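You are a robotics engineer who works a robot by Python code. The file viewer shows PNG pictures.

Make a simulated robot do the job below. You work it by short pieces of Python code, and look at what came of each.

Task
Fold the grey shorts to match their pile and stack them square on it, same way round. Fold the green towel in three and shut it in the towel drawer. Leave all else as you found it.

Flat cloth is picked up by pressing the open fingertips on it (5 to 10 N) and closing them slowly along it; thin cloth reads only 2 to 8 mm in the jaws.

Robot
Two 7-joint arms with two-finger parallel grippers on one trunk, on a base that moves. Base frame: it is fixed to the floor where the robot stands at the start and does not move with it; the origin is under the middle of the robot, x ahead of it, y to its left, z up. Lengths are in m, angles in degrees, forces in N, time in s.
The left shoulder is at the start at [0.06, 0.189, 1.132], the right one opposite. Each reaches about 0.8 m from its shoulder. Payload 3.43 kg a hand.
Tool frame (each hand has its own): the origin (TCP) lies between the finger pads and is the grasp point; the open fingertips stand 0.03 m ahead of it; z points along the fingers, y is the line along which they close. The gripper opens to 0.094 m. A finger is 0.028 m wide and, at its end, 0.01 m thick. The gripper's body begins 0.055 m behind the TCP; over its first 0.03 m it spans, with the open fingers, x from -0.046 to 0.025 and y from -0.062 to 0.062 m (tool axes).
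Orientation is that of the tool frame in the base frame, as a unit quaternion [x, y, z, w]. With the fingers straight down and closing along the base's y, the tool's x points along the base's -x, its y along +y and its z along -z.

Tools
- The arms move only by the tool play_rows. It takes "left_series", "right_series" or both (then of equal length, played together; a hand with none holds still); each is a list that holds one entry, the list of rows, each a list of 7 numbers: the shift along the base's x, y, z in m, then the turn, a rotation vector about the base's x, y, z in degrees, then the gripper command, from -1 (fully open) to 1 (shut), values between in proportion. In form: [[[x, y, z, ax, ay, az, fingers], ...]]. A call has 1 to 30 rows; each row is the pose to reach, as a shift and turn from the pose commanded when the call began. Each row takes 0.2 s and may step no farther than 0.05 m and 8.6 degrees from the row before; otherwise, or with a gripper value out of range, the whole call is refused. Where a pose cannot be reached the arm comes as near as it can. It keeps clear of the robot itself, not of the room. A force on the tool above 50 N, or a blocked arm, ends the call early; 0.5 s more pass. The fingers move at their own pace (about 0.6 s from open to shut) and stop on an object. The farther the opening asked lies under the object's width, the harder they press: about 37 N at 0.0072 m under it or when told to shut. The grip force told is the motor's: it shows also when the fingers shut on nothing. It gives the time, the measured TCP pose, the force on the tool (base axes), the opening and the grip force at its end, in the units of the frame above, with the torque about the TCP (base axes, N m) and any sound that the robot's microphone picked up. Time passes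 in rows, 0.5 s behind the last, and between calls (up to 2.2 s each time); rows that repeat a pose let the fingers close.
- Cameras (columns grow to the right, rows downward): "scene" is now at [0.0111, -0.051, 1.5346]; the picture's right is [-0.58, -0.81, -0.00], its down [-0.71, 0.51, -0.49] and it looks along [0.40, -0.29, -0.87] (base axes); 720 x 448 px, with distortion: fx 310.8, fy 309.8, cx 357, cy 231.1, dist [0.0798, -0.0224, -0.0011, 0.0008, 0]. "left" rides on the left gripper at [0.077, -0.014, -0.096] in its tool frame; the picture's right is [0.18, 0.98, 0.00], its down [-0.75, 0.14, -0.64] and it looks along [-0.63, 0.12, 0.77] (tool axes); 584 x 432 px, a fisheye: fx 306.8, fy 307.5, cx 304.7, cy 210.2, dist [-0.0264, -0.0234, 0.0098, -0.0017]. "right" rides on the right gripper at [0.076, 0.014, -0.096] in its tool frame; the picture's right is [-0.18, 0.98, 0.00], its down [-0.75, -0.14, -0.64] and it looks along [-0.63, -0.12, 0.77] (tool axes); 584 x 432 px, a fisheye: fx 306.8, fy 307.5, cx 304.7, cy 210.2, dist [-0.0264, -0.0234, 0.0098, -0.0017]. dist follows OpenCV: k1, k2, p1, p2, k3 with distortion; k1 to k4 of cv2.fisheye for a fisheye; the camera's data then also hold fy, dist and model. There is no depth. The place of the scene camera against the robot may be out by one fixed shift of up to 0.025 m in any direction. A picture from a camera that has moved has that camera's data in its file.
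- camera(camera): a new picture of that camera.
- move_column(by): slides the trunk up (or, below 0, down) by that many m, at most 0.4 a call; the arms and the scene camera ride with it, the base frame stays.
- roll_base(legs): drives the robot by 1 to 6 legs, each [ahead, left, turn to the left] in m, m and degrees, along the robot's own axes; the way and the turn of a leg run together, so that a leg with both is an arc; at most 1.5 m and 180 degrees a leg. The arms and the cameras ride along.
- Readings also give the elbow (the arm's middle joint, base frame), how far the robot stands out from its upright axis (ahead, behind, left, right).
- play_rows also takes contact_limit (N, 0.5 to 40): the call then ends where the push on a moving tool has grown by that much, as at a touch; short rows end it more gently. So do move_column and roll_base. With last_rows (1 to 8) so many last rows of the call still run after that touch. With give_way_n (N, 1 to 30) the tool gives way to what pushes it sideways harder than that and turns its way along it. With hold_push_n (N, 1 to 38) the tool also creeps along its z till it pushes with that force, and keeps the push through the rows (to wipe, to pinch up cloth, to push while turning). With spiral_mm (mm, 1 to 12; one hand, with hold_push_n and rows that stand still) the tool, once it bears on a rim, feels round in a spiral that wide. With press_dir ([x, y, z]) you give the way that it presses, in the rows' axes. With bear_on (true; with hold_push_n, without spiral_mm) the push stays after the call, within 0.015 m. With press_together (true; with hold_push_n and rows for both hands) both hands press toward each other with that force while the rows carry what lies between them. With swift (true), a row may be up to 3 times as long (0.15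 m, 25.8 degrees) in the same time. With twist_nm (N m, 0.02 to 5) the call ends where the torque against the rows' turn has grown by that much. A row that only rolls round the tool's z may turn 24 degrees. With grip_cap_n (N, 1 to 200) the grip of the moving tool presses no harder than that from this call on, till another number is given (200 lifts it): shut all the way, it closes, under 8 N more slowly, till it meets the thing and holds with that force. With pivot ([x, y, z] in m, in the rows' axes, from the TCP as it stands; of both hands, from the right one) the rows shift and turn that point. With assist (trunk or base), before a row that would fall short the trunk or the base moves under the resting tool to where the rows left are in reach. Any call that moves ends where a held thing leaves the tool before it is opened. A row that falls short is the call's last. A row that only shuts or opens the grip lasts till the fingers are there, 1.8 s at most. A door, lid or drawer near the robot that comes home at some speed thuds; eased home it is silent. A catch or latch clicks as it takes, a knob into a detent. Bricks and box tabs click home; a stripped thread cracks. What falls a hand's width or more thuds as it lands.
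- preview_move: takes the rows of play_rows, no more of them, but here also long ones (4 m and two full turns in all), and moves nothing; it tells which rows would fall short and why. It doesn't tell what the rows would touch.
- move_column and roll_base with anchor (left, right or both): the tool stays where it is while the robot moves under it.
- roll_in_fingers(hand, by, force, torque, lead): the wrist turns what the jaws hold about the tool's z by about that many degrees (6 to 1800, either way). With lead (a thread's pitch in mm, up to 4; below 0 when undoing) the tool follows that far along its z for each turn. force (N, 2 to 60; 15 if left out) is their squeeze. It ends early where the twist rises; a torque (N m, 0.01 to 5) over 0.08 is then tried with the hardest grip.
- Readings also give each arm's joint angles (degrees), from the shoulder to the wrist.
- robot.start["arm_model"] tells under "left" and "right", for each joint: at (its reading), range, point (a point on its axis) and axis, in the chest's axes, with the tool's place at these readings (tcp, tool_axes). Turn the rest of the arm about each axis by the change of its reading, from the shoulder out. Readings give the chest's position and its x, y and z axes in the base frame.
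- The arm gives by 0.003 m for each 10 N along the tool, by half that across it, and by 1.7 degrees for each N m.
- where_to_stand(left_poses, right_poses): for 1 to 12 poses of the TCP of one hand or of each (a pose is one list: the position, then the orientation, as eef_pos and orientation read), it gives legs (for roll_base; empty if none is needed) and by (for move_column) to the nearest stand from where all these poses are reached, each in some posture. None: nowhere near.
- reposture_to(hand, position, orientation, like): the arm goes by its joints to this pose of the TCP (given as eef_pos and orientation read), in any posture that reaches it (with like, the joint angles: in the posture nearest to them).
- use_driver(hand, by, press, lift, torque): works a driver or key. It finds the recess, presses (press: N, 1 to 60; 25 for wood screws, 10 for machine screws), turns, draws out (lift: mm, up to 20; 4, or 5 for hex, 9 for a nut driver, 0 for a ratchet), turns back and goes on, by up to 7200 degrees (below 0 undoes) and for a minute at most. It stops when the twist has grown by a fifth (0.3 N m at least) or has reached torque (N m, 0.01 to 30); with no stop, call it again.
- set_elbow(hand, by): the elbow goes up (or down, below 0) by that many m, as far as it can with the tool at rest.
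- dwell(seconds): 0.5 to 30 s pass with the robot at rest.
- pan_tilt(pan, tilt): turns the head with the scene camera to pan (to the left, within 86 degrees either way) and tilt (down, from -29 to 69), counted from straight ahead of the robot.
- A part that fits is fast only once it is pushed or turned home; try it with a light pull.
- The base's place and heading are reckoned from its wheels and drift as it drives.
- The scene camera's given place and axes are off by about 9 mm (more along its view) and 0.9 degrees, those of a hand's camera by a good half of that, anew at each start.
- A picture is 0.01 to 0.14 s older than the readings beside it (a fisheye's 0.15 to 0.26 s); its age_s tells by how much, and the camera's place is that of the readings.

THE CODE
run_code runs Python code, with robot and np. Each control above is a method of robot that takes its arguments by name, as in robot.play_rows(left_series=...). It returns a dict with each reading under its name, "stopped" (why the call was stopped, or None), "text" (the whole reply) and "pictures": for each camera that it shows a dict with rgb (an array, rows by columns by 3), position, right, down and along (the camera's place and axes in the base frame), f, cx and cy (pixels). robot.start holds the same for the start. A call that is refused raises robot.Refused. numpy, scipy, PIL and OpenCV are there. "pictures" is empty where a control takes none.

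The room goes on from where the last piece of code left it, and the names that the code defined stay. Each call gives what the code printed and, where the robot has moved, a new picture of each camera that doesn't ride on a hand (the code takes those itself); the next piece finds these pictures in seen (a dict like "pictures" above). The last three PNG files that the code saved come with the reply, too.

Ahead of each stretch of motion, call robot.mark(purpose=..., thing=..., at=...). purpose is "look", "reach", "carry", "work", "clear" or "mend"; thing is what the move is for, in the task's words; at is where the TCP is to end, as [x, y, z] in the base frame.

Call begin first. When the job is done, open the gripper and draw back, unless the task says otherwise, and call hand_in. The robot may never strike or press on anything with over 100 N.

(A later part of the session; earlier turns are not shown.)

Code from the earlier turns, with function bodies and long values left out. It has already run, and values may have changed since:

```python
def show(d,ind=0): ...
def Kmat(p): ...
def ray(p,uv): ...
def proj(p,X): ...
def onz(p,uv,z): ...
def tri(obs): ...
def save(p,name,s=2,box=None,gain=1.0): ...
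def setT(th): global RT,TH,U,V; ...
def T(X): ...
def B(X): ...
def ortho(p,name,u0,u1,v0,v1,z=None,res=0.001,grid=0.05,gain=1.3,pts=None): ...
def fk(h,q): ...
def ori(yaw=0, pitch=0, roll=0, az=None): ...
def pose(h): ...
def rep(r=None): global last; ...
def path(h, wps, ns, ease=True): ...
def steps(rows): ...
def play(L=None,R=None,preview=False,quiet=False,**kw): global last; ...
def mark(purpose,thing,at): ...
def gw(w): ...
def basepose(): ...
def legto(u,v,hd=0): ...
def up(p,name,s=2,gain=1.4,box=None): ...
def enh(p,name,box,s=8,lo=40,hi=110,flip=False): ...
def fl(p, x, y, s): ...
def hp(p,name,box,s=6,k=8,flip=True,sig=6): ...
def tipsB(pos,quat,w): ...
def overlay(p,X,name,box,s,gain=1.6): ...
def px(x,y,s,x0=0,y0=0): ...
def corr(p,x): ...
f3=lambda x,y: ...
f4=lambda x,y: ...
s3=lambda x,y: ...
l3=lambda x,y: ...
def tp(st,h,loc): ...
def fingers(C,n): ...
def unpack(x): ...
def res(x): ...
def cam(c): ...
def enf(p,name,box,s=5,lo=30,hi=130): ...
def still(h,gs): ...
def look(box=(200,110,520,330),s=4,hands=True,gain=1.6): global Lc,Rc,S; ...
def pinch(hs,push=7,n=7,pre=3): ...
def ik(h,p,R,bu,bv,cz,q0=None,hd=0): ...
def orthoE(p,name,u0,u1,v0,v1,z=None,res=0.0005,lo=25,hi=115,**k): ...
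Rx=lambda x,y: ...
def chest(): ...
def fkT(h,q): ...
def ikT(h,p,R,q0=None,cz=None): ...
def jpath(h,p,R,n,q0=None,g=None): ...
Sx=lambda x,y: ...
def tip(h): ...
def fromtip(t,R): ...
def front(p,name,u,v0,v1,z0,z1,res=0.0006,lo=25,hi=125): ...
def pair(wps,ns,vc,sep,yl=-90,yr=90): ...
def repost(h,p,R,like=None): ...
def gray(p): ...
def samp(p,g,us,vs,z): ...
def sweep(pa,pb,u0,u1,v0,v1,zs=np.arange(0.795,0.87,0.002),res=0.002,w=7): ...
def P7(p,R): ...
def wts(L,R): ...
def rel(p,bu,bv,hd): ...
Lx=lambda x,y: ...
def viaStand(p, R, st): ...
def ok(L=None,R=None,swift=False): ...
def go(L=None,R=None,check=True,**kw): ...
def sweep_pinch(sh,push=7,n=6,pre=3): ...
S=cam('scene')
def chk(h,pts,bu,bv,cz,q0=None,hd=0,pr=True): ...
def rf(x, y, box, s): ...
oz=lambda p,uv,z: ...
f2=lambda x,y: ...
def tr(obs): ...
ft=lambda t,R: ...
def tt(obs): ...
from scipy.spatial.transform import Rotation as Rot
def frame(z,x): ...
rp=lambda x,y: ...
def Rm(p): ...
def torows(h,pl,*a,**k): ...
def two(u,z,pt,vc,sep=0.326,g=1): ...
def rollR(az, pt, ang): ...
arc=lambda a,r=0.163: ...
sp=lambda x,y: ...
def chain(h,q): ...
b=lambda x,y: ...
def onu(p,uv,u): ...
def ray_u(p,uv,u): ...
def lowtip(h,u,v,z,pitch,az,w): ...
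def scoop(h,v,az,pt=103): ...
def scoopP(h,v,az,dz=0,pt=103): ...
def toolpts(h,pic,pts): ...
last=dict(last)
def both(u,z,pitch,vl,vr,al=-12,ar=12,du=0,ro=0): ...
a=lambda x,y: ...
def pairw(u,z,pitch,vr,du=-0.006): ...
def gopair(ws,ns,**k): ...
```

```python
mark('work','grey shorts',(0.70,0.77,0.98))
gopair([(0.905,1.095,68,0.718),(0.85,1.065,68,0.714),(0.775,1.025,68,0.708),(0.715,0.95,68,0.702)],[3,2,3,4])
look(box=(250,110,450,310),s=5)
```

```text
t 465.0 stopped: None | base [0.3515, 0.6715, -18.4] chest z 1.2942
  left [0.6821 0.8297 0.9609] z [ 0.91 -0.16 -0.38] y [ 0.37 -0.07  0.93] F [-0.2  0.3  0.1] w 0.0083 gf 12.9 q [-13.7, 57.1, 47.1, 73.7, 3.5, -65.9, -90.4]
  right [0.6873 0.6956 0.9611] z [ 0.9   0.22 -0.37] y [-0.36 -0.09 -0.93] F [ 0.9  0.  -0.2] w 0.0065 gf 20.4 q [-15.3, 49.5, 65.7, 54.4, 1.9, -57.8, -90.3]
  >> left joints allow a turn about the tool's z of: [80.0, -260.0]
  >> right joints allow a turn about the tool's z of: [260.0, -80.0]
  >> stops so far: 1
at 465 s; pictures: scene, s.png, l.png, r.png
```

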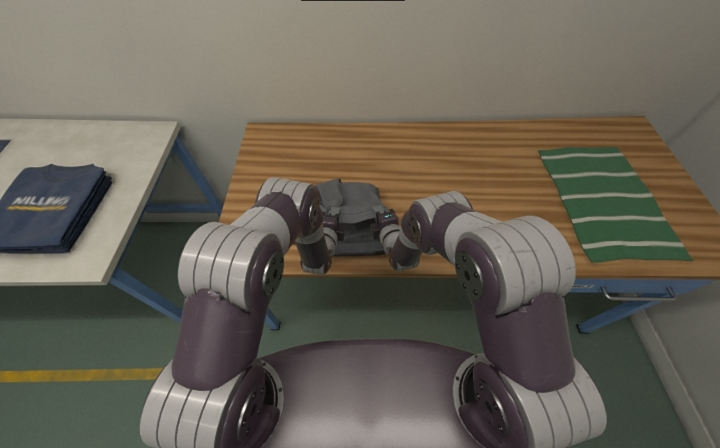

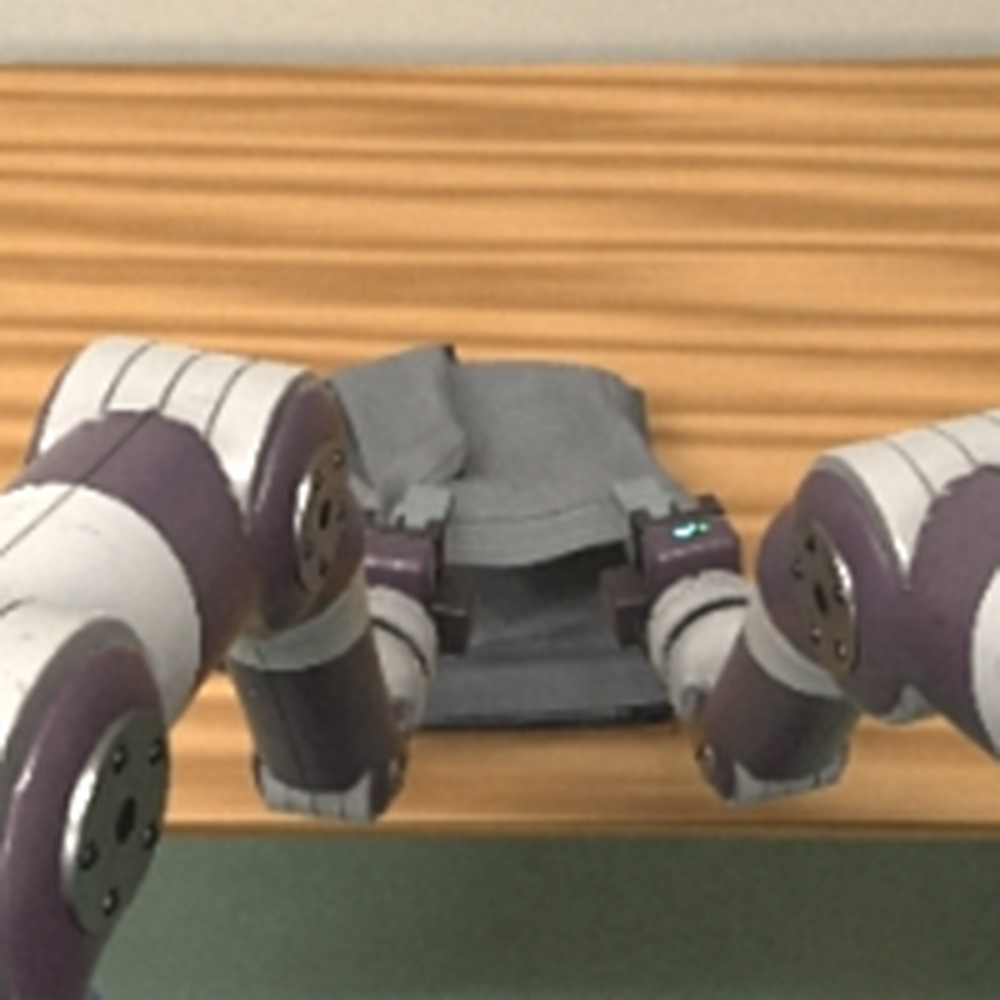

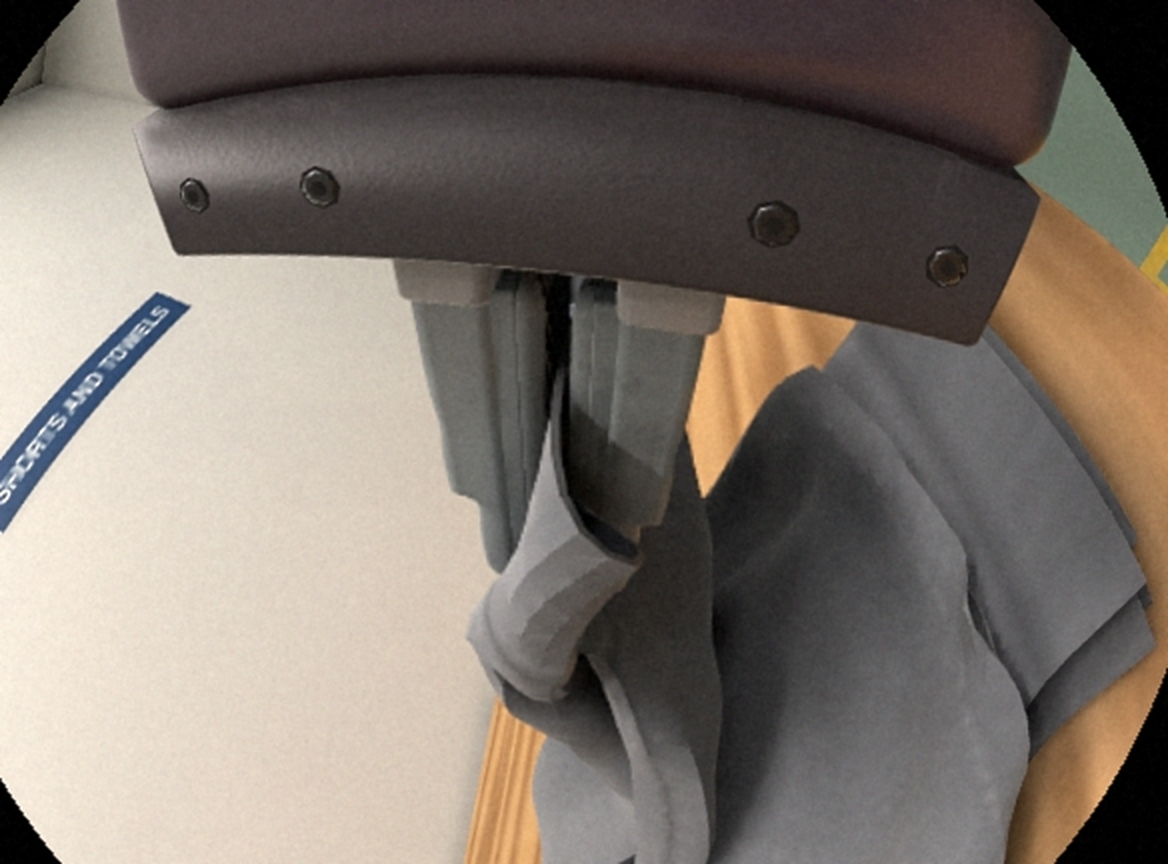

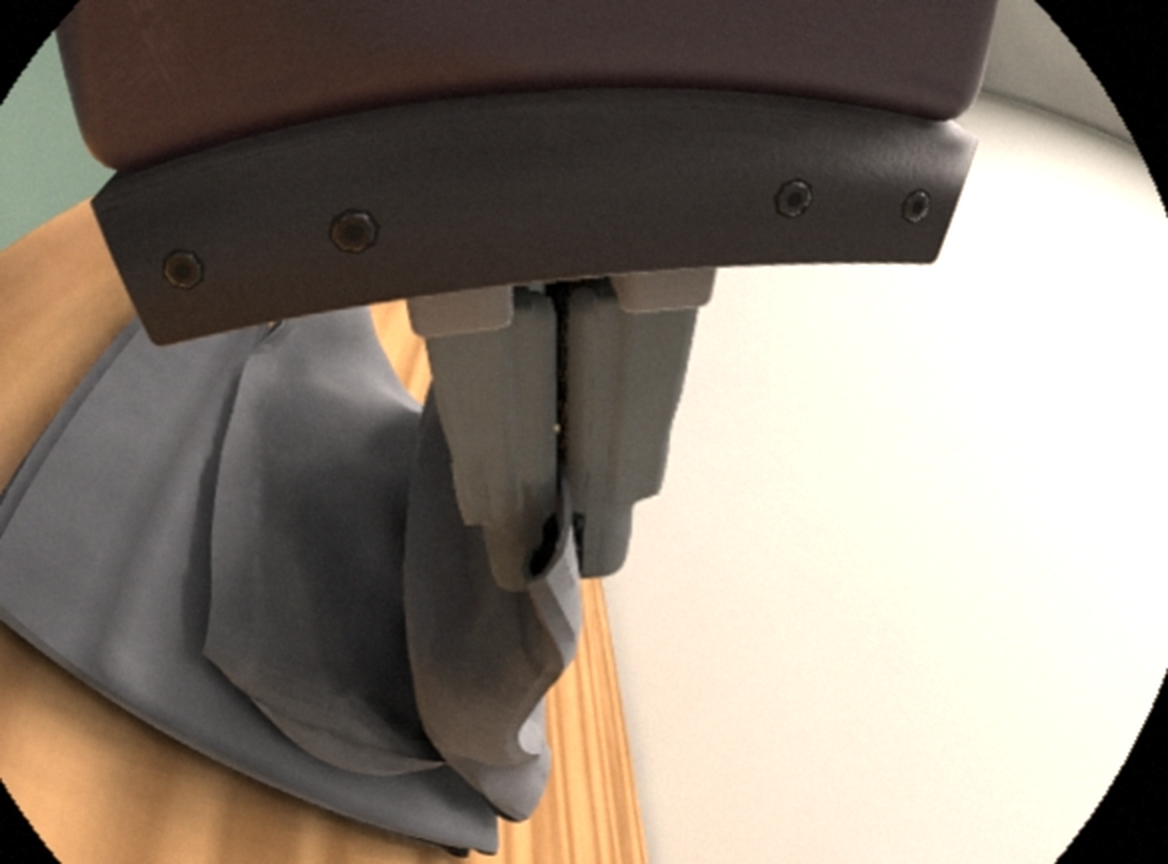

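```python
def pairp(u,v,z,pitch,tilt=0,yaw=0,sep=0.123):
    l,r=both(0,0,pitch,sep/2,-sep/2);Q=Rot.from_euler('z',yaw,degrees=True)*Rot.from_euler('x',-tilt,degrees=True);c=np.array([u,v,z])
    return (c+Q.apply(l[0]),Q*l[1],1),(c+Q.apply(r[0]),Q*r[1],1)
def mkp(ws,ns):
    W=[pairp(*w) for w in ws]
    return path('left',[w[0] for w in W],ns),path('right',[w[1] for w in W],ns)
bu,bv=basepose()[0];cz=last['chest position'][2]
ws=[(0.78,0.775,1.05,70,0,0),(0.80,0.80,1.17,74,8,-4),(0.76,0.84,1.29,78,17,-8),(0.73,0.85,1.375,80,20,-8)]
ql=qr=None
for w in ws:
    l,r=pairp(*w);ql,el=ik('left',l[0],l[1],bu,bv,cz,q0=ql);qr,er=ik('right',r[0],r[1],bu,bv,cz,q0=qr);print(w,ql.round(),round(el,1),qr.round(),round(er,1))
L,R=mkp(ws,[4,4,4,4]);print(ok(L,R))
```

```text
(0.78, 0.775, 1.05, 70, 0, 0) [ -8.  47.  40.  76.  -4. -52. -89.] 0.0 [-15.  40.  59.  56.   5. -45. -92.] 0.0
(0.8, 0.8, 1.17, 74, 8, -4) [ -1.  36.  35.  81. -22. -50. -72.] 0.0 [ -22.   26.   50.   66.   26.  -37. -114.] 0.0
(0.76, 0.84, 1.29, 78, 17, -8) [  8.  21.  32.  94. -38. -54. -53.] 0.0 [ -32.   15.   37.   80.   57.  -38. -148.] 0.0
(0.73, 0.85, 1.375, 80, 20, -8) [ 10.   9.  28. 102. -43. -52. -44.] 0.0 [ -36.    8.   28.   85.   71.  -38. -166.] 0.0
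True
at 467 s; pictures: scene
```

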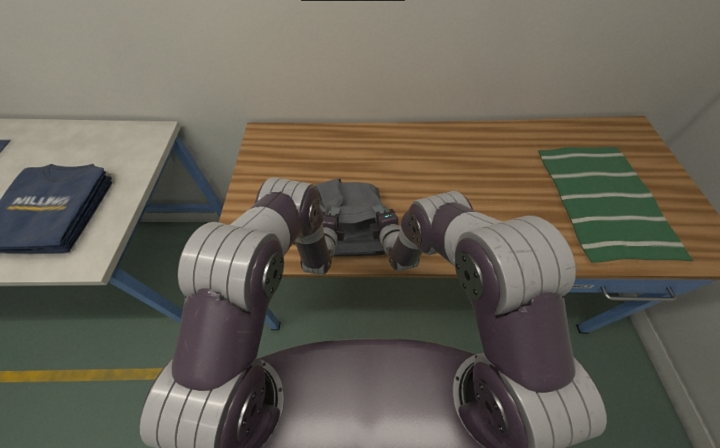

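```python
ws=[(0.78,0.775,1.05,70,0,2),(0.79,0.785,1.17,74,8,0),(0.76,0.80,1.29,78,17,0),(0.73,0.805,1.375,80,21,0)]
mark('mend','grey shorts',(0.70,0.805,1.38))
L,R=mkp(ws,[4,4,4,4]);go(L,R)
look(box=(230,30,490,290),s=4)
front(S,'f.png',0.745,0.55,1.0,0.80,1.42,res=0.0006,lo=20,hi=110)
```

```text
t 471.2 stopped: None | base [0.3515, 0.6715, -18.4] chest z 1.294
  left [0.7007 0.8708 1.3562] z [ 0.96 -0.25 -0.1 ] y [0.18 0.32 0.93] F [-0.5  0.3 -0.4] w 0.0083 gf 12.8 q [-2.9, 1.1, 34.8, 104.2, -17.0, -46.0, -58.4]
  right [0.7017 0.7435 1.4043] z [ 0.96  0.13 -0.24] y [-0.18 -0.38 -0.91] F [ 1.  -0.2 -1.6] w 0.0065 gf 21.4 q [-25.5, -1.6, 34.4, 89.1, 46.9, -24.3, -150.6]
  >> left joints allow a turn about the tool's z of: [110.0, -230.0]
  >> right joints allow a turn about the tool's z of: [340.0, -20.0]
  >> stops so far: 1
at 471 s; pictures: scene, l.png, r.png, f.png
```

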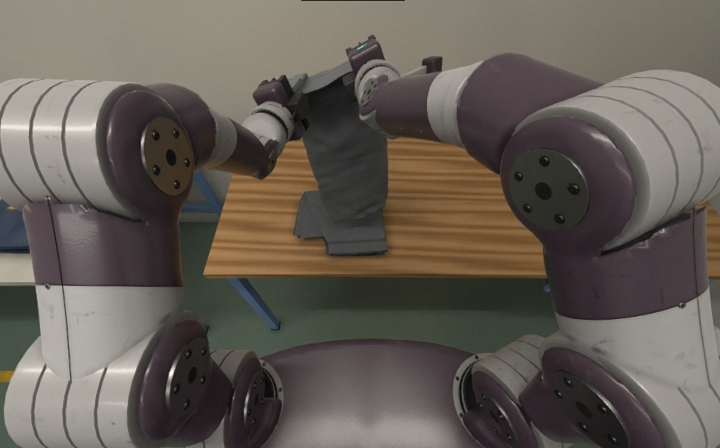

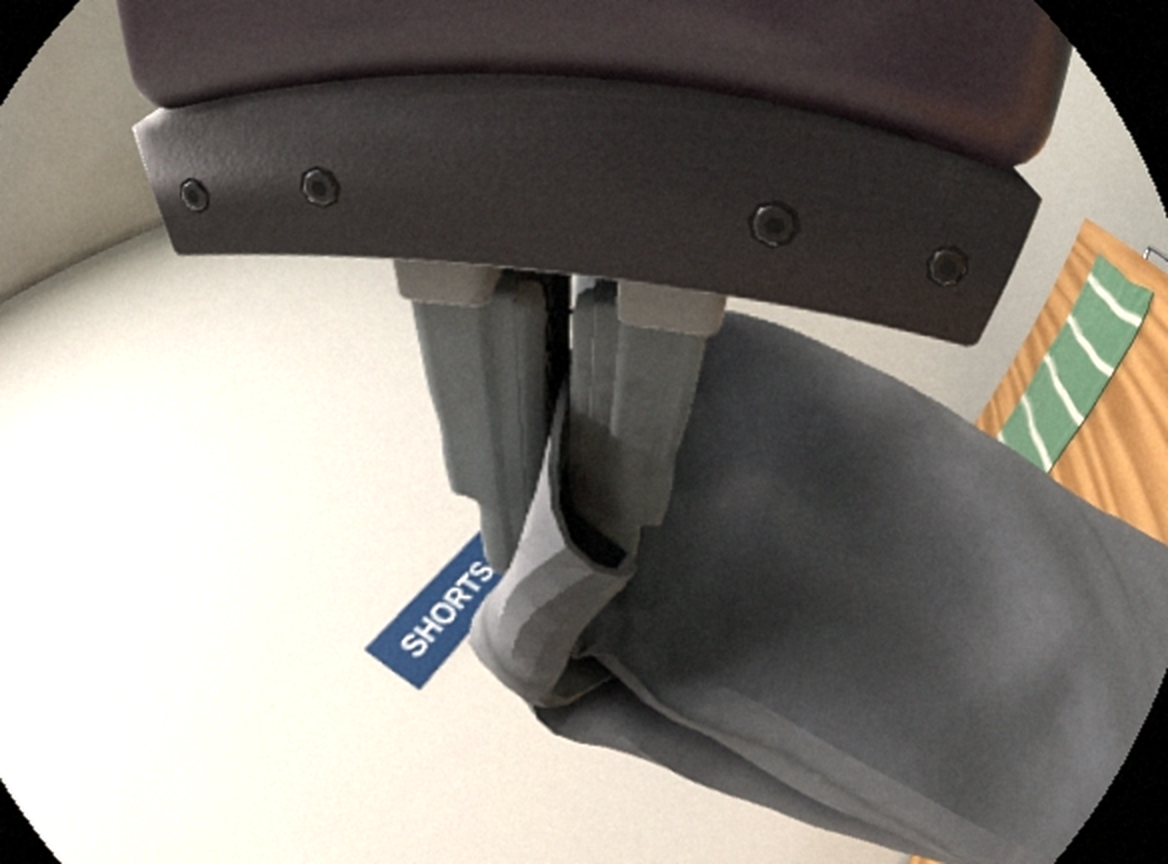

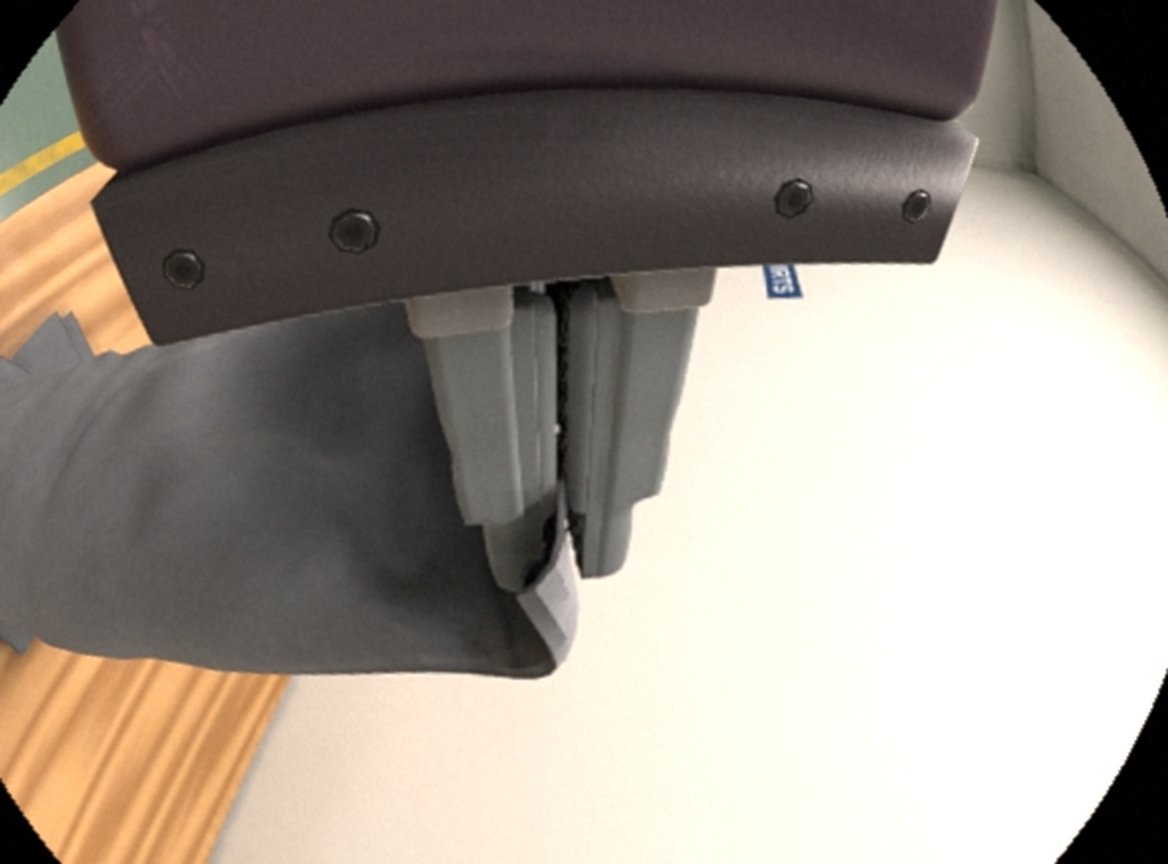

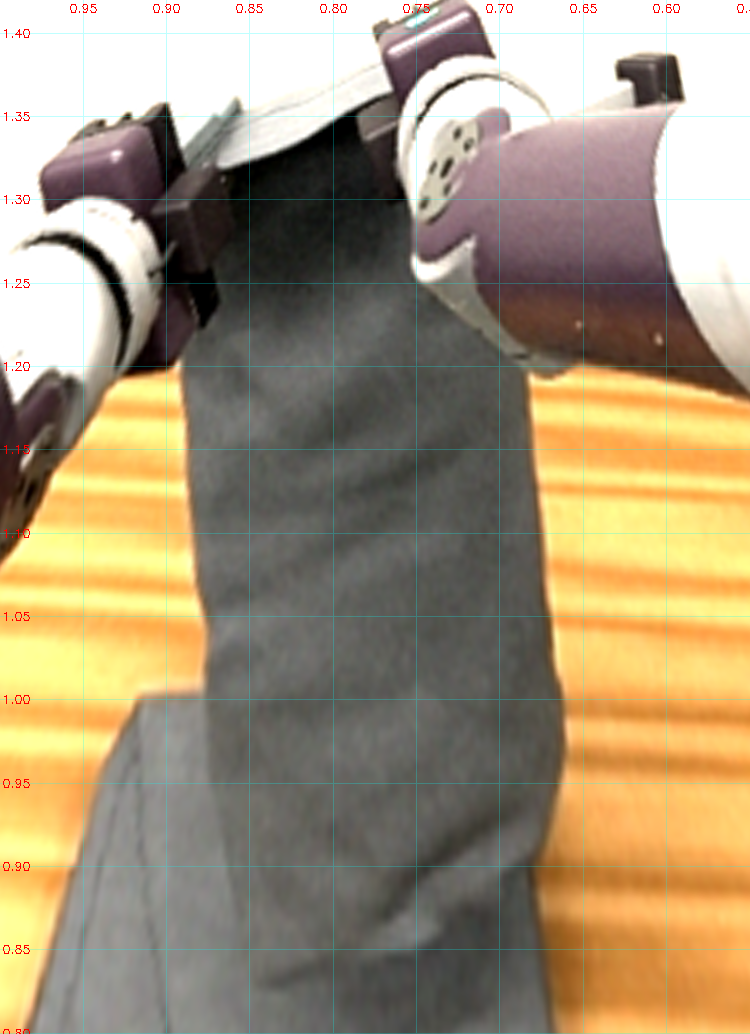

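```python
mark('mend','grey shorts',(0.97,0.437,1.36))
L,R=mkp([(0.80,0.785,1.37,80,10,0),(0.895,0.765,1.355,82,0,0)],[3,4]);go(L,R,quiet=True)
rep(robot.roll_base(legs=[legto(0.22,0.42,0)]));print(basepose())
mark('mend','grey shorts',(0.70,0.437,1.0))
L,R=mkp([(0.995,0.437,1.27,80,0,0),(0.88,0.437,1.15,78,0,0),(0.735,0.437,1.02,76,0,0)],[3,5,6]);go(L,R)
look(box=(250,110,450,310),s=5)
```

```text
t 476.4 stopped: None | base [0.3396, 0.3335, -18.2] chest z 1.2904
  left [0.9656 0.5145 1.359 ] z [ 0.97 -0.2  -0.13] y [ 0.13 -0.02  0.99] F [-0.6  0.6 -0.9] w 0.0083 gf 12.7 q [-7.7, 36.4, 13.7, 69.7, -11.4, -22.6, -79.8]
  right [0.9648 0.3794 1.3593] z [ 0.97  0.2  -0.13] y [-0.13 -0.03 -0.99] F [ 0.8  0.3 -0.9] w 0.0065 gf 20.9 q [-11.0, 25.8, 42.2, 44.7, -0.8, -15.2, -89.2]
  >> stops so far: 1
(array([0.2155, 0.4244]), np.float64(0.40000000000000213))
t 480.3 stopped: None | base [0.3395, 0.3335, -18.2] chest z 1.2913
  left [0.7057 0.5014 1.0273] z [ 0.95 -0.2  -0.24] y [ 0.23 -0.05  0.97] F [-0.7  0.3 -0.2] w 0.0083 gf 11.9 q [-17.9, 44.1, 54.0, 93.4, 5.5, -87.7, -88.9]
  right [0.7068 0.3663 1.0271] z [ 0.95  0.2  -0.24] y [-0.24 -0.05 -0.97] F [ 0.8 -0.1 -0.3] w 0.0065 gf 21.6 q [-20.5, 26.2, 83.5, 69.5, 9.1, -75.2, -90.1]
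  >> left joints allow a turn about the tool's z of: [80.0, -260.0]
  >> right joints allow a turn about the tool's z of: [260.0, -80.0]
  >> stops so far: 1
at 480 s; pictures: scene, s.png, l.png, r.png
```

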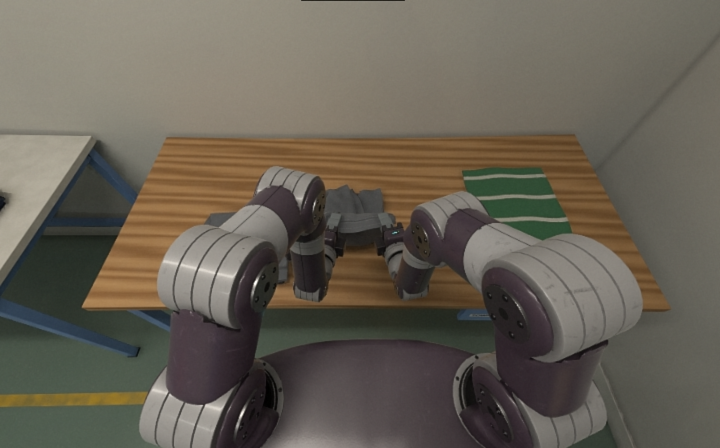

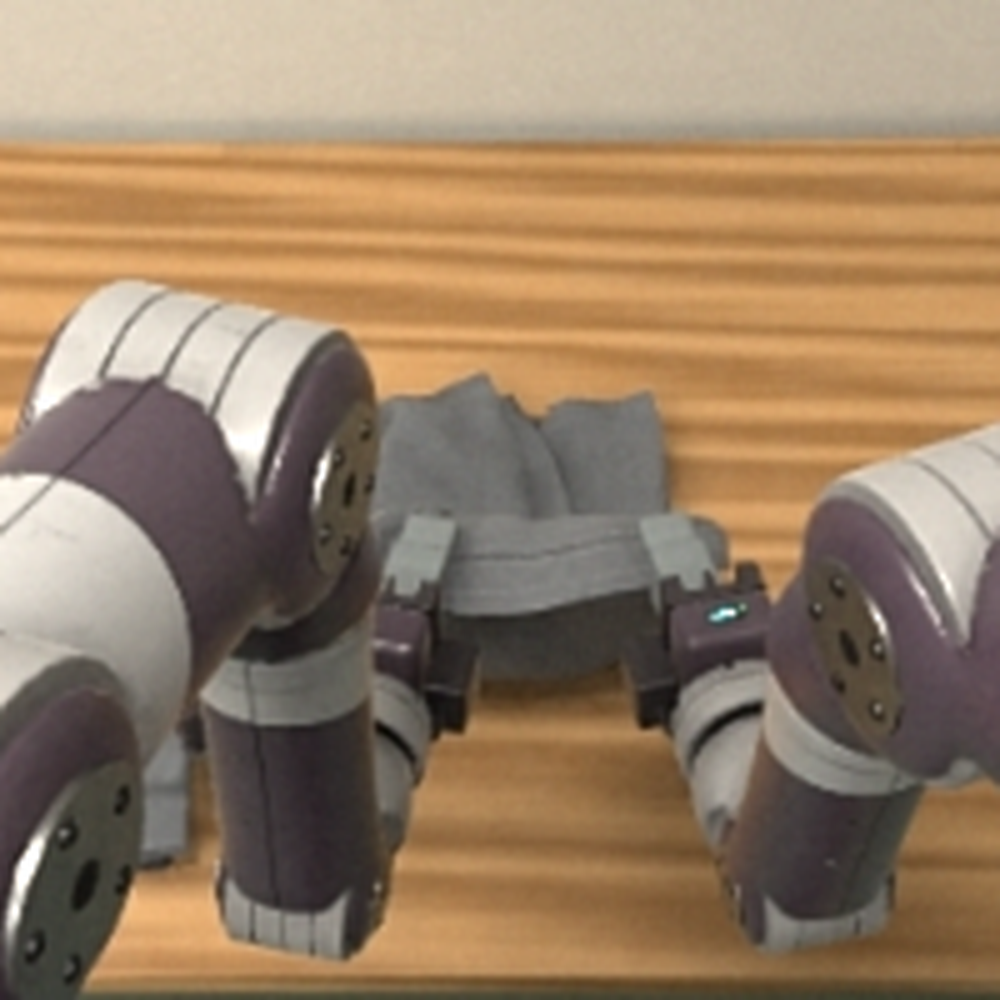

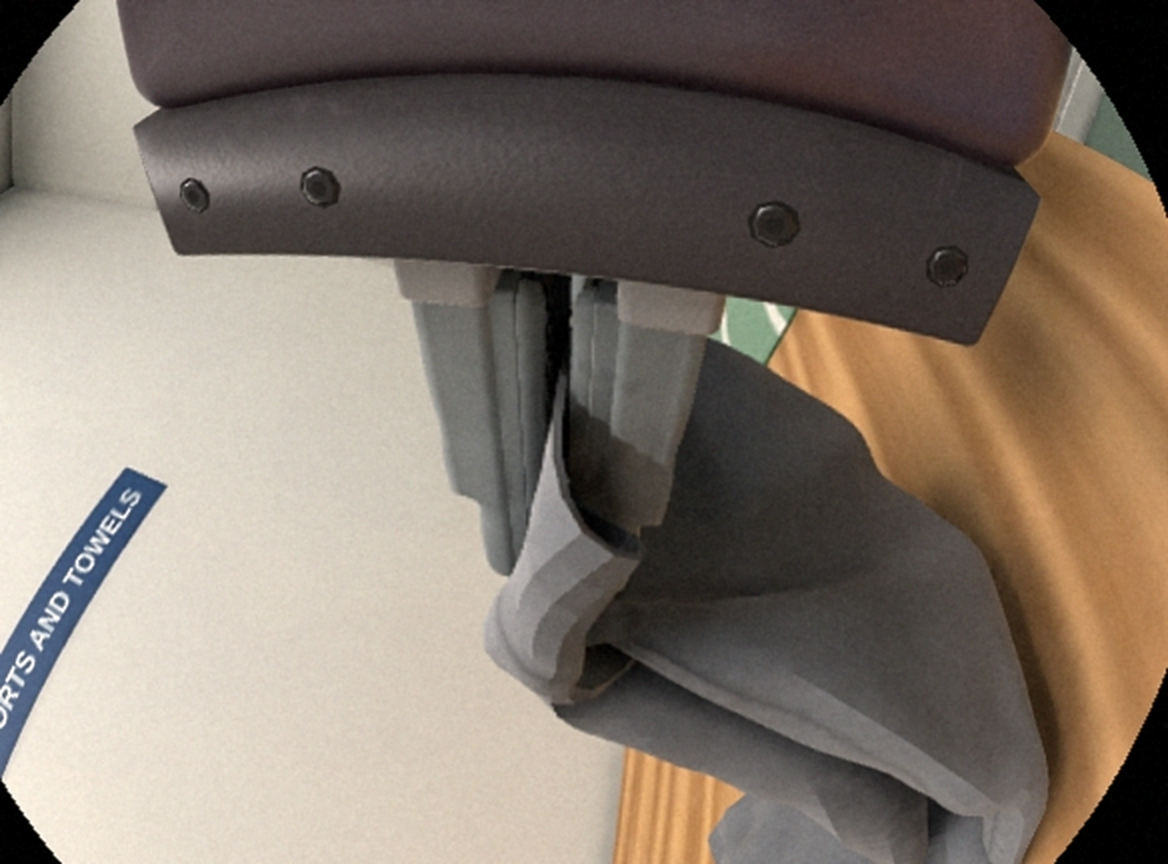

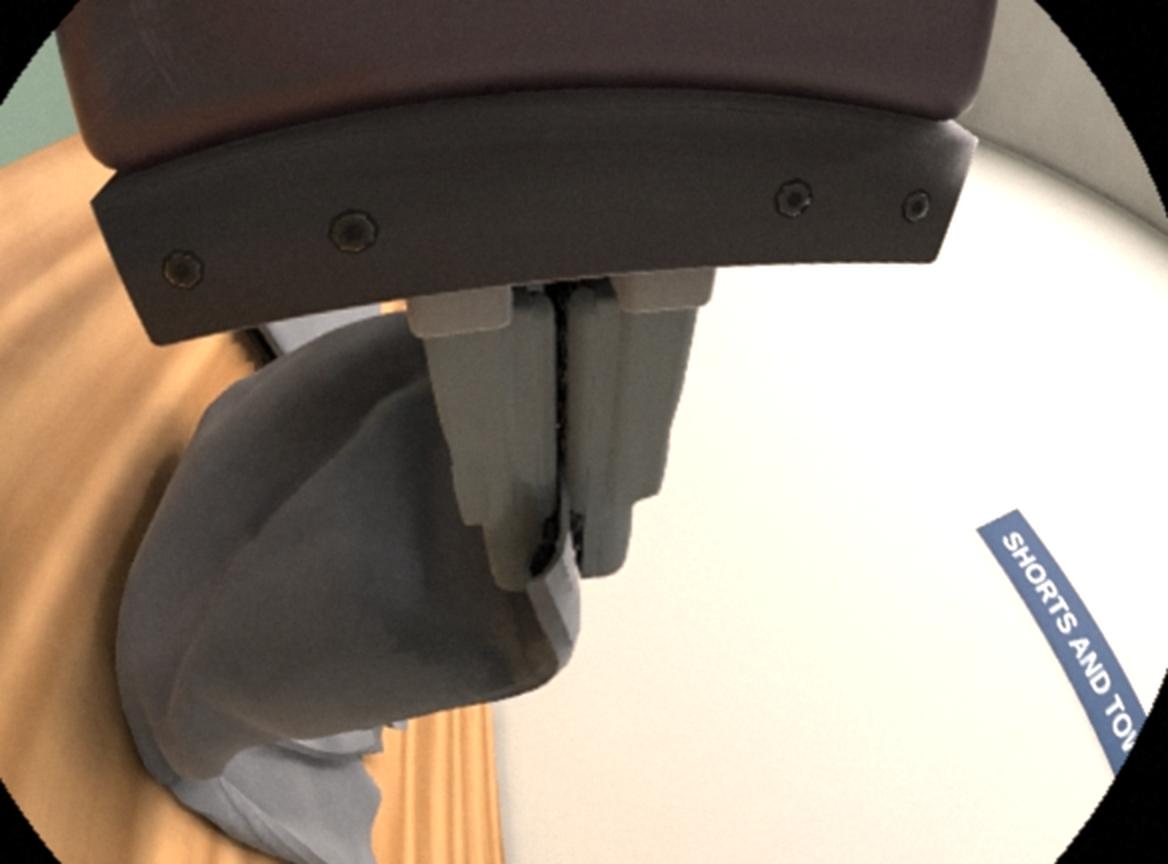

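```python
mark('mend','grey shorts',(0.515,0.437,0.82))
rep(robot.roll_base(legs=[legto(0.01,0.42,0)],anchor='both'));print(basepose())
L,R=mkp([(0.63,0.437,0.915,78,0,0),(0.565,0.437,0.85,80,0,0),(0.54,0.437,0.82,84,0,0)],[4,3,2]);go(L,R)
look(box=(250,110,450,310),s=5)
orthoE(S,'o.png',0.45,1.08,0.26,0.72,z=0.812,res=0.0005,lo=45,hi=125)
```

```text
t 485.2 stopped: None | base [0.1503, 0.3941, -18.3] chest z 1.2914
  left [0.7096 0.5028 1.0273] z [ 0.95 -0.2  -0.24] y [ 0.23 -0.05  0.97] F [-0.8  0.2  0. ] w 0.0083 gf 12.8 q [-8.8, 64.6, 30.2, 61.3, -4.1, -52.3, -88.6]
  right [0.7117 0.3682 1.0268] z [ 0.95  0.2  -0.24] y [-0.24 -0.05 -0.97] F [ 0.8 -0.2 -0.3] w 0.0065 gf 20.7 q [-12.0, 58.3, 51.1, 38.6, 0.1, -44.0, -90.0]
  >> stops so far: 1
(array([0.0167, 0.4215]), np.float64(0.3000000000000007))
t 487.5 stopped: None | base [0.1505, 0.394, -18.3] chest z 1.2915
  left [0.5103 0.5046 0.8236] z [ 0.97 -0.2  -0.1 ] y [ 0.1  -0.03  0.99] F [0.3 0.1 0.3] w 0.0083 gf 12.5 q [-15.3, 100.7, 39.7, 44.6, 3.2, -89.3, -89.9]
  right [0.5095 0.3692 0.8243] z [ 0.97  0.2  -0.11] y [-0.1  -0.02 -0.99] F [ 0.9 -0.2 -0.3] w 0.0065 gf 21.3 q [-22.2, 97.2, 55.1, 24.7, 10.6, -81.1, -90.5]
  >> left joints allow a turn about the tool's z of: [80.0, -260.0]
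  >> right joints allow a turn about the tool's z of: [260.0, -80.0]
  >> stops so far: 1
at 488 s; pictures: scene, l.png, r.png, o.png
```

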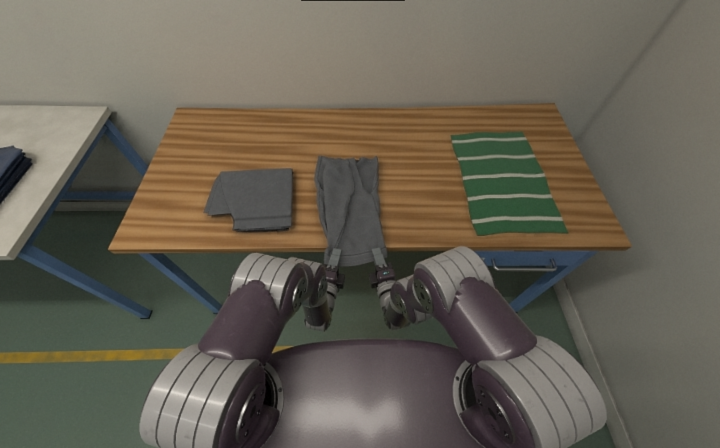

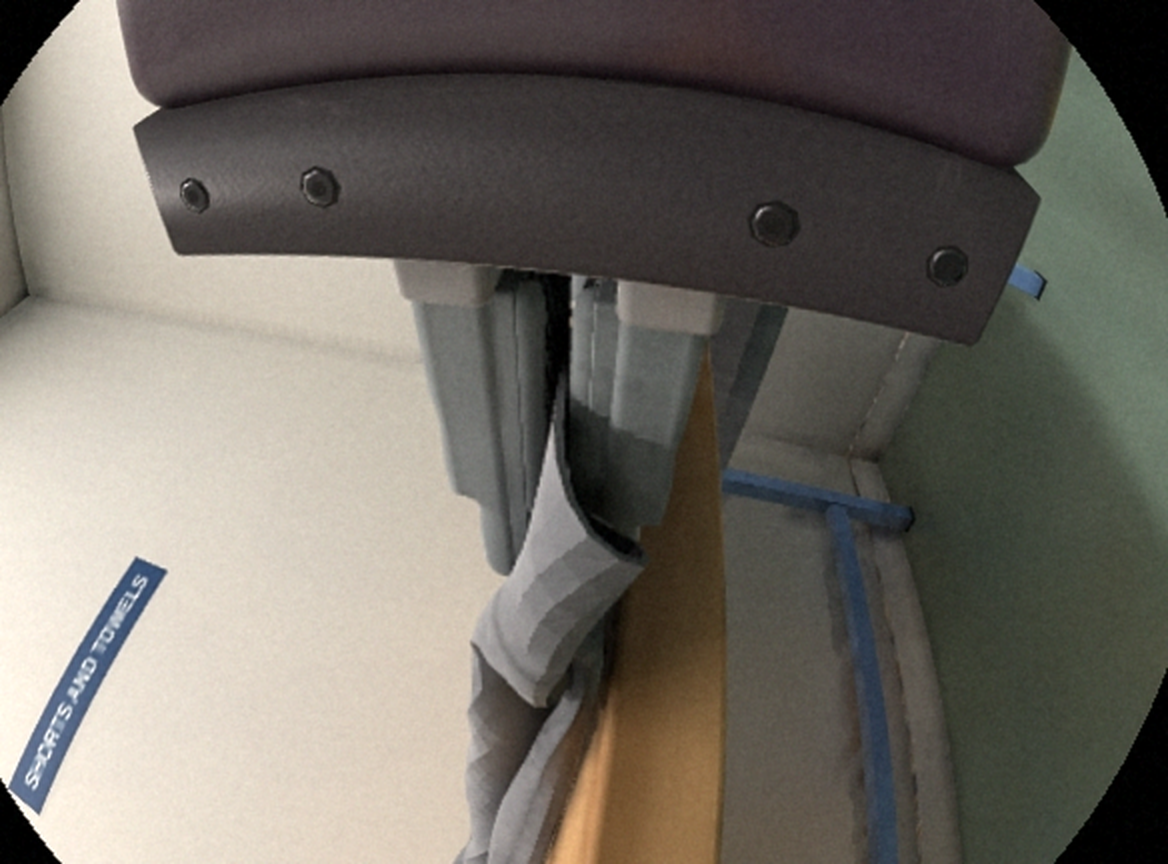

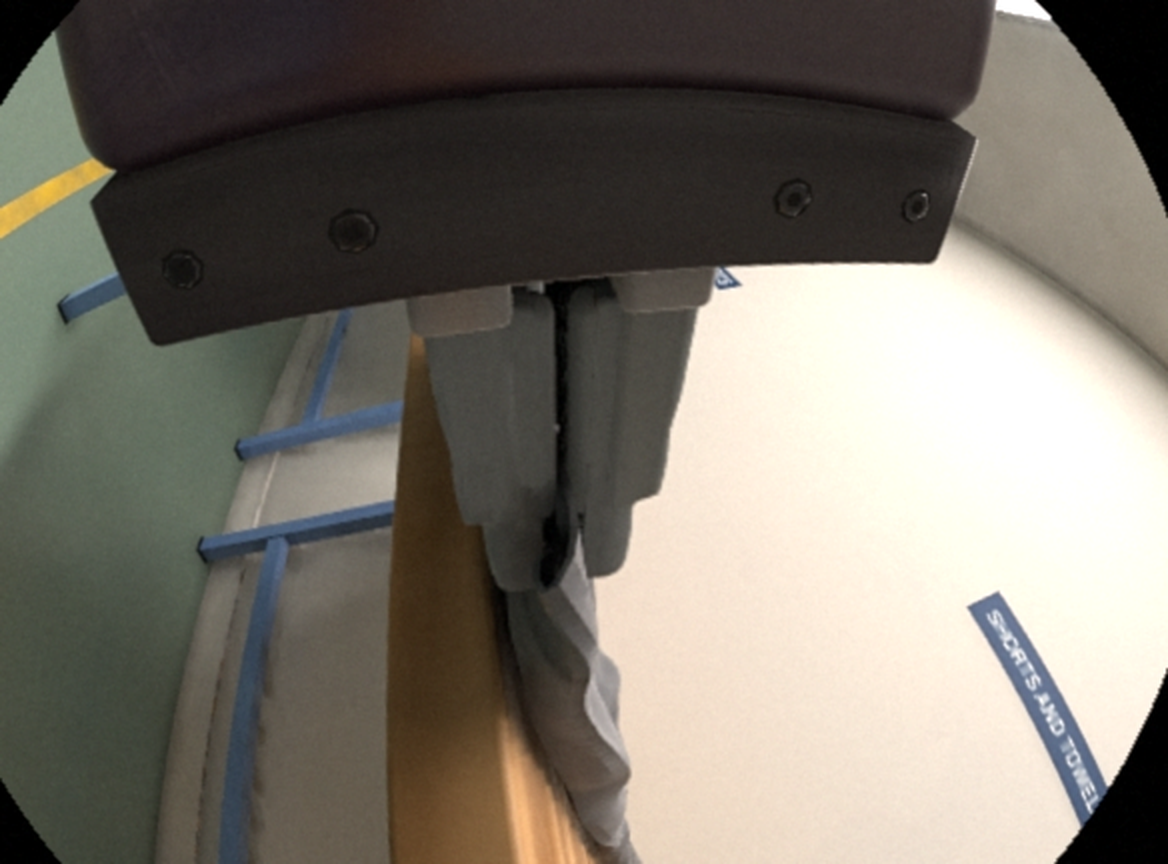

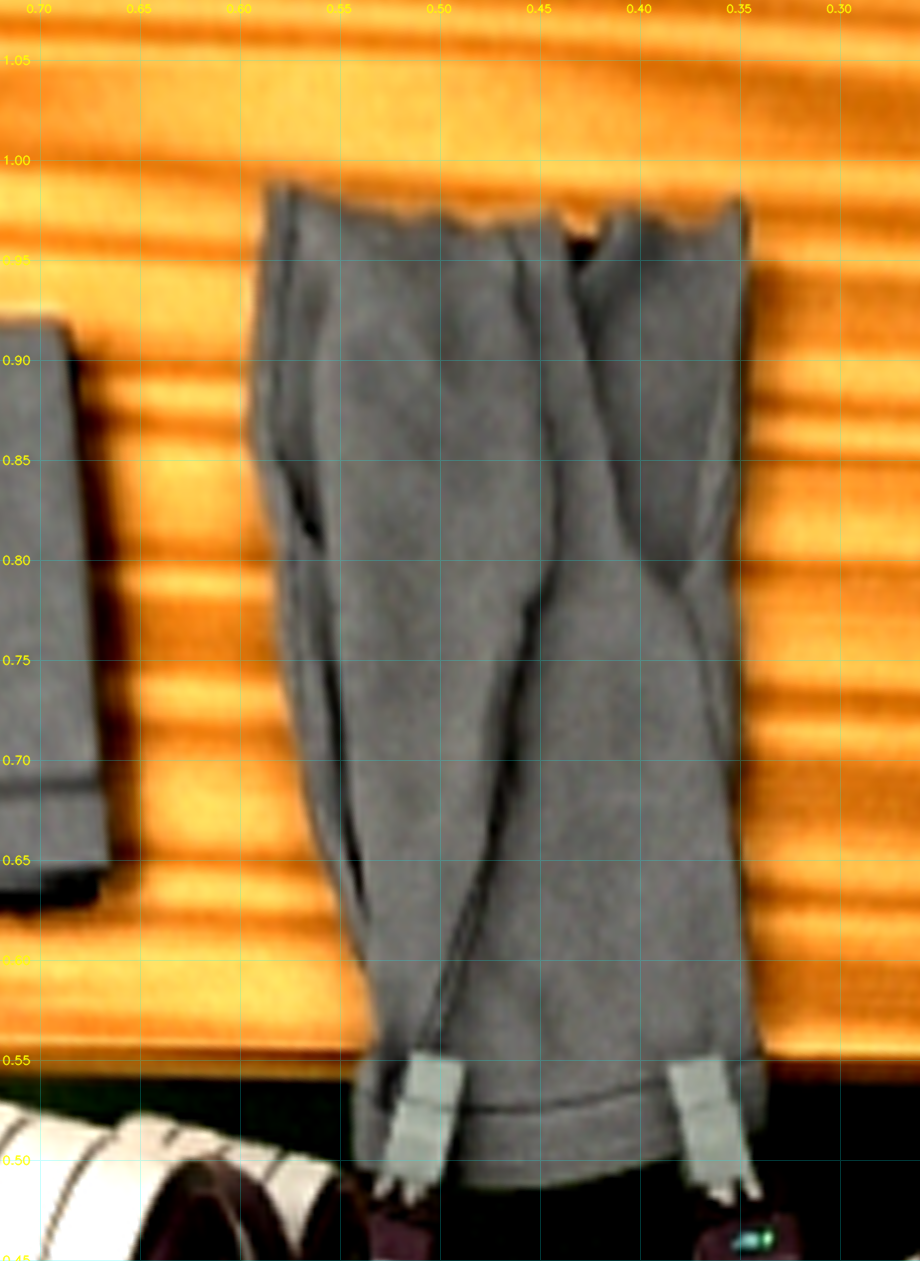

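```python
Sflat=S
print(basepose())
pL,RL=pose('left');pR,RR=pose('right')
bu,bv=basepose()[0]
L=path('left',[(pL,RL,gw(0.06)),(pL+[-0.055,0.012,0.0],RL,gw(0.07)),((0.47,0.56,0.95),ori(-98,66,az=-8),gw(0.06)),((0.53,0.60,1.07),ori(-92,32,az=-4),gw(0.058)),((0.55,0.60,1.10),ori(-90,10,az=-4),gw(0.058))],[2,3,5,5,3])
R=path('right',[(pR,RR,gw(0.06)),(pR+[-0.055,-0.012,0.0],RR,gw(0.07)),((0.47,0.30,0.95),ori(98,66,az=8),gw(0.06)),((0.53,0.24,1.07),ori(92,32,az=1),gw(0.058)),((0.55,0.23,1.10),ori(90,10,az=0),gw(0.058))],[2,3,5,5,3])
for h,P in (('left',L),('right',R)):
    q=None
    for w in P[4::2]+P[-1:]:
        q,e=ik(h,w[0],w[1],bu,bv,1.2915,q0=q);c=chain(h,q);print(h,w[0].round(3),q.round(),round(e,1),c[3].round(2),c[5].round(2))
print(ok(L,R))
```

```text
(array([0.017 , 0.4214]), np.float64(0.3000000000000007))
left [0.455 0.517 0.824] [-16.  99.  46.  48.   4. -98. -89.] 0.0 [ 0.27  0.13 -0.18] [ 0.24  0.14 -0.45]
left [0.458 0.532 0.856] [-13.  84.  52.  63.   3. -95. -89.] 0.0 [ 0.3   0.13 -0.12] [ 0.24  0.15 -0.39]
left [0.465 0.551 0.921] [ -9.  64.  55.  83.  -0. -90. -90.] 0.0 [ 0.32  0.15 -0.03] [ 0.26  0.16 -0.3 ]
left [0.478 0.569 0.976] [ -5.  46.  50.  99.  -2. -75. -90.] 0.0 [0.33 0.17 0.06] [ 0.29  0.17 -0.21]
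left [0.505 0.59  1.03 ] [ -1.  32.  39. 108.  -4. -45. -89.] 0.0 [0.3  0.18 0.15] [ 0.34  0.18 -0.12]
left [0.53 0.6  1.07] [ -1.  29.  28. 105.  -7. -14. -84.] 0.0 [0.29 0.19 0.2 ] [ 0.4   0.19 -0.05]
left [0.545 0.6   1.093] [ -1.  33.  19.  95.   3.  16. -92.] 0.0 [0.29 0.19 0.21] [ 0.47  0.18 -0.  ]
left [0.55 0.6  1.1 ] [ -1.  37.  15.  89.   1.  29. -90.] 0.0 [0.3  0.19 0.2 ] [0.5  0.18 0.01]
right [0.454 0.357 0.824] [-25.  95.  63.  27.  13. -89. -89.] 0.0 [ 0.23 -0.11 -0.17] [ 0.24 -0.11 -0.45]
right [0.458 0.339 0.857] [-20.  76.  72.  41.  10. -86. -88.] 0.0 [ 0.25 -0.11 -0.12] [ 0.24 -0.12 -0.39]
right [0.465 0.313 0.921] [-14.  51.  78.  62.   5. -81. -89.] 0.0 [ 0.28 -0.13 -0.03] [ 0.26 -0.14 -0.3 ]
right [0.478 0.287 0.976] [ -8.  31.  74.  82.   1. -66. -90.] 0.0 [ 0.28 -0.16  0.06] [ 0.29 -0.16 -0.21]
right [0.505 0.259 1.03 ] [ -3.  18.  62.  92.  -2. -37. -89.] 0.0 [ 0.27 -0.18  0.14] [ 0.34 -0.17 -0.12]
right [0.53 0.24 1.07] [ -1.  16.  50.  89.  -2.  -8. -90.] 0.0 [ 0.26 -0.18  0.18] [ 0.4  -0.18 -0.05]
right [0.545 0.232 1.093] [  0.  22.  40.  81.   1.  20. -92.] 0.0 [ 0.28 -0.19  0.19] [ 0.47 -0.19 -0.  ]
right [0.55 0.23 1.1 ] [  1.  28.  35.  75.   0.  33. -91.] 0.0 [ 0.29 -0.19  0.19] [ 0.5  -0.19  0.01]
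NOT OK [(np.float64(0.0349), np.float64(7.36)), (np.float64(0.036), np.float64(7.36))] left hand would fall short: row 17, 18 (row 17: the arm can't take that pose from this posture; short by 0.013 m and 7.0 degrees; another posture of the arm reaches the last pose; with assist the robot looks for a place from which the rows are in reach)
False
at 490 s; pictures: scene
```

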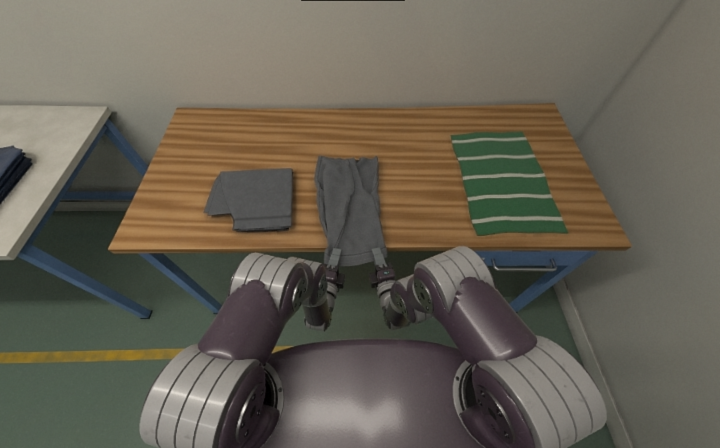

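```python
L=path('left',[(pL,RL,gw(0.06)),(pL+[-0.055,0.012,0.0],RL,gw(0.07)),((0.47,0.575,0.95),ori(-96,66,az=-5),gw(0.06)),((0.53,0.612,1.07),ori(-90,32,az=0.3),gw(0.058)),((0.55,0.612,1.10),ori(-90,10,az=0.3),gw(0.058))],[2,3,5,5,3])
mark('clear','grey shorts',(0.55,0.42,1.10))
go(L,R)
mark('mend','grey shorts',(0.90,0.47,0.97))
rep(robot.roll_base(legs=[legto(0.37,0.47,0)]))
rep(robot.move_column(by=-0.135));print(basepose())
look(box=(250,150,450,350),s=5)
orthoE(S,'o.png',0.50,1.08,0.26,0.72,z=0.815,res=0.0005,lo=45,hi=135)
```

```text
t 495.3 stopped: None | base [0.1505, 0.394, -18.3] chest z 1.2943
  left [0.5506 0.6119 1.0986] z [ 0.17 -0.   -0.99] y [0.99 0.   0.17] F [-0.7  0.4  0.1] w 0.0575 gf 0.1 q [0.1, 34.0, 20.8, 86.0, 0.2, 29.4, -90.3]
  right [0.551  0.23   1.0984] z [ 0.18 -0.   -0.98] y [-0.98 -0.01 -0.18] F [ 0.3 -0.4  0.1] w 0.0597 gf 0.1 q [0.4, 27.7, 33.2, 77.9, 0.1, 30.8, -90.6]
  >> left joints allow a turn about the tool's z of: [80.0, -260.0]
  >> right joints allow a turn about the tool's z of: [260.0, -80.0]
  >> stops so far: 1
t 498.3 stopped: None | base [0.5057, 0.3228, -19.4] chest z 1.2944
  left [0.9168 0.6539 1.098 ] z [ 0.17 -0.   -0.99] y [ 0.99 -0.01  0.17] F [-0.5  0.7 -0.1] w 0.0575 gf 0.1 q [0.1, 34.1, 20.7, 85.9, 0.2, 29.5, -90.3]
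  right [0.9128 0.2722 1.098 ] z [ 0.18 -0.   -0.98] y [-0.98  0.   -0.18] F [ 0.4 -0.3 -0.2] w 0.0597 gf 0.1 q [0.5, 27.7, 33.1, 77.9, 0.1, 30.9, -90.6]
  >> stops so far: 1
t 500.5 stopped: None | base [0.5056, 0.3228, -19.4] chest z 1.1603
  left [0.9151 0.6536 0.9643] z [ 0.17 -0.   -0.99] y [ 0.99 -0.01  0.17] F [-0.1  0.4  0.3] w 0.0575 gf 0.1 q [0.1, 34.1, 20.7, 85.9, 0.2, 29.4, -90.3]
  right [0.9119 0.2721 0.9638] z [ 0.18 -0.   -0.98] y [-0.98  0.   -0.18] F [ 0.2 -0.3 -0.2] w 0.0597 gf 0.1 q [0.5, 27.6, 33.7, 77.4, 0.1, 31.0, -90.7]
  >> stops so far: 1
(array([0.3762, 0.4672]), np.float64(-0.7999999999999972))
at 500 s; pictures: scene, l.png, r.png, o.png
```

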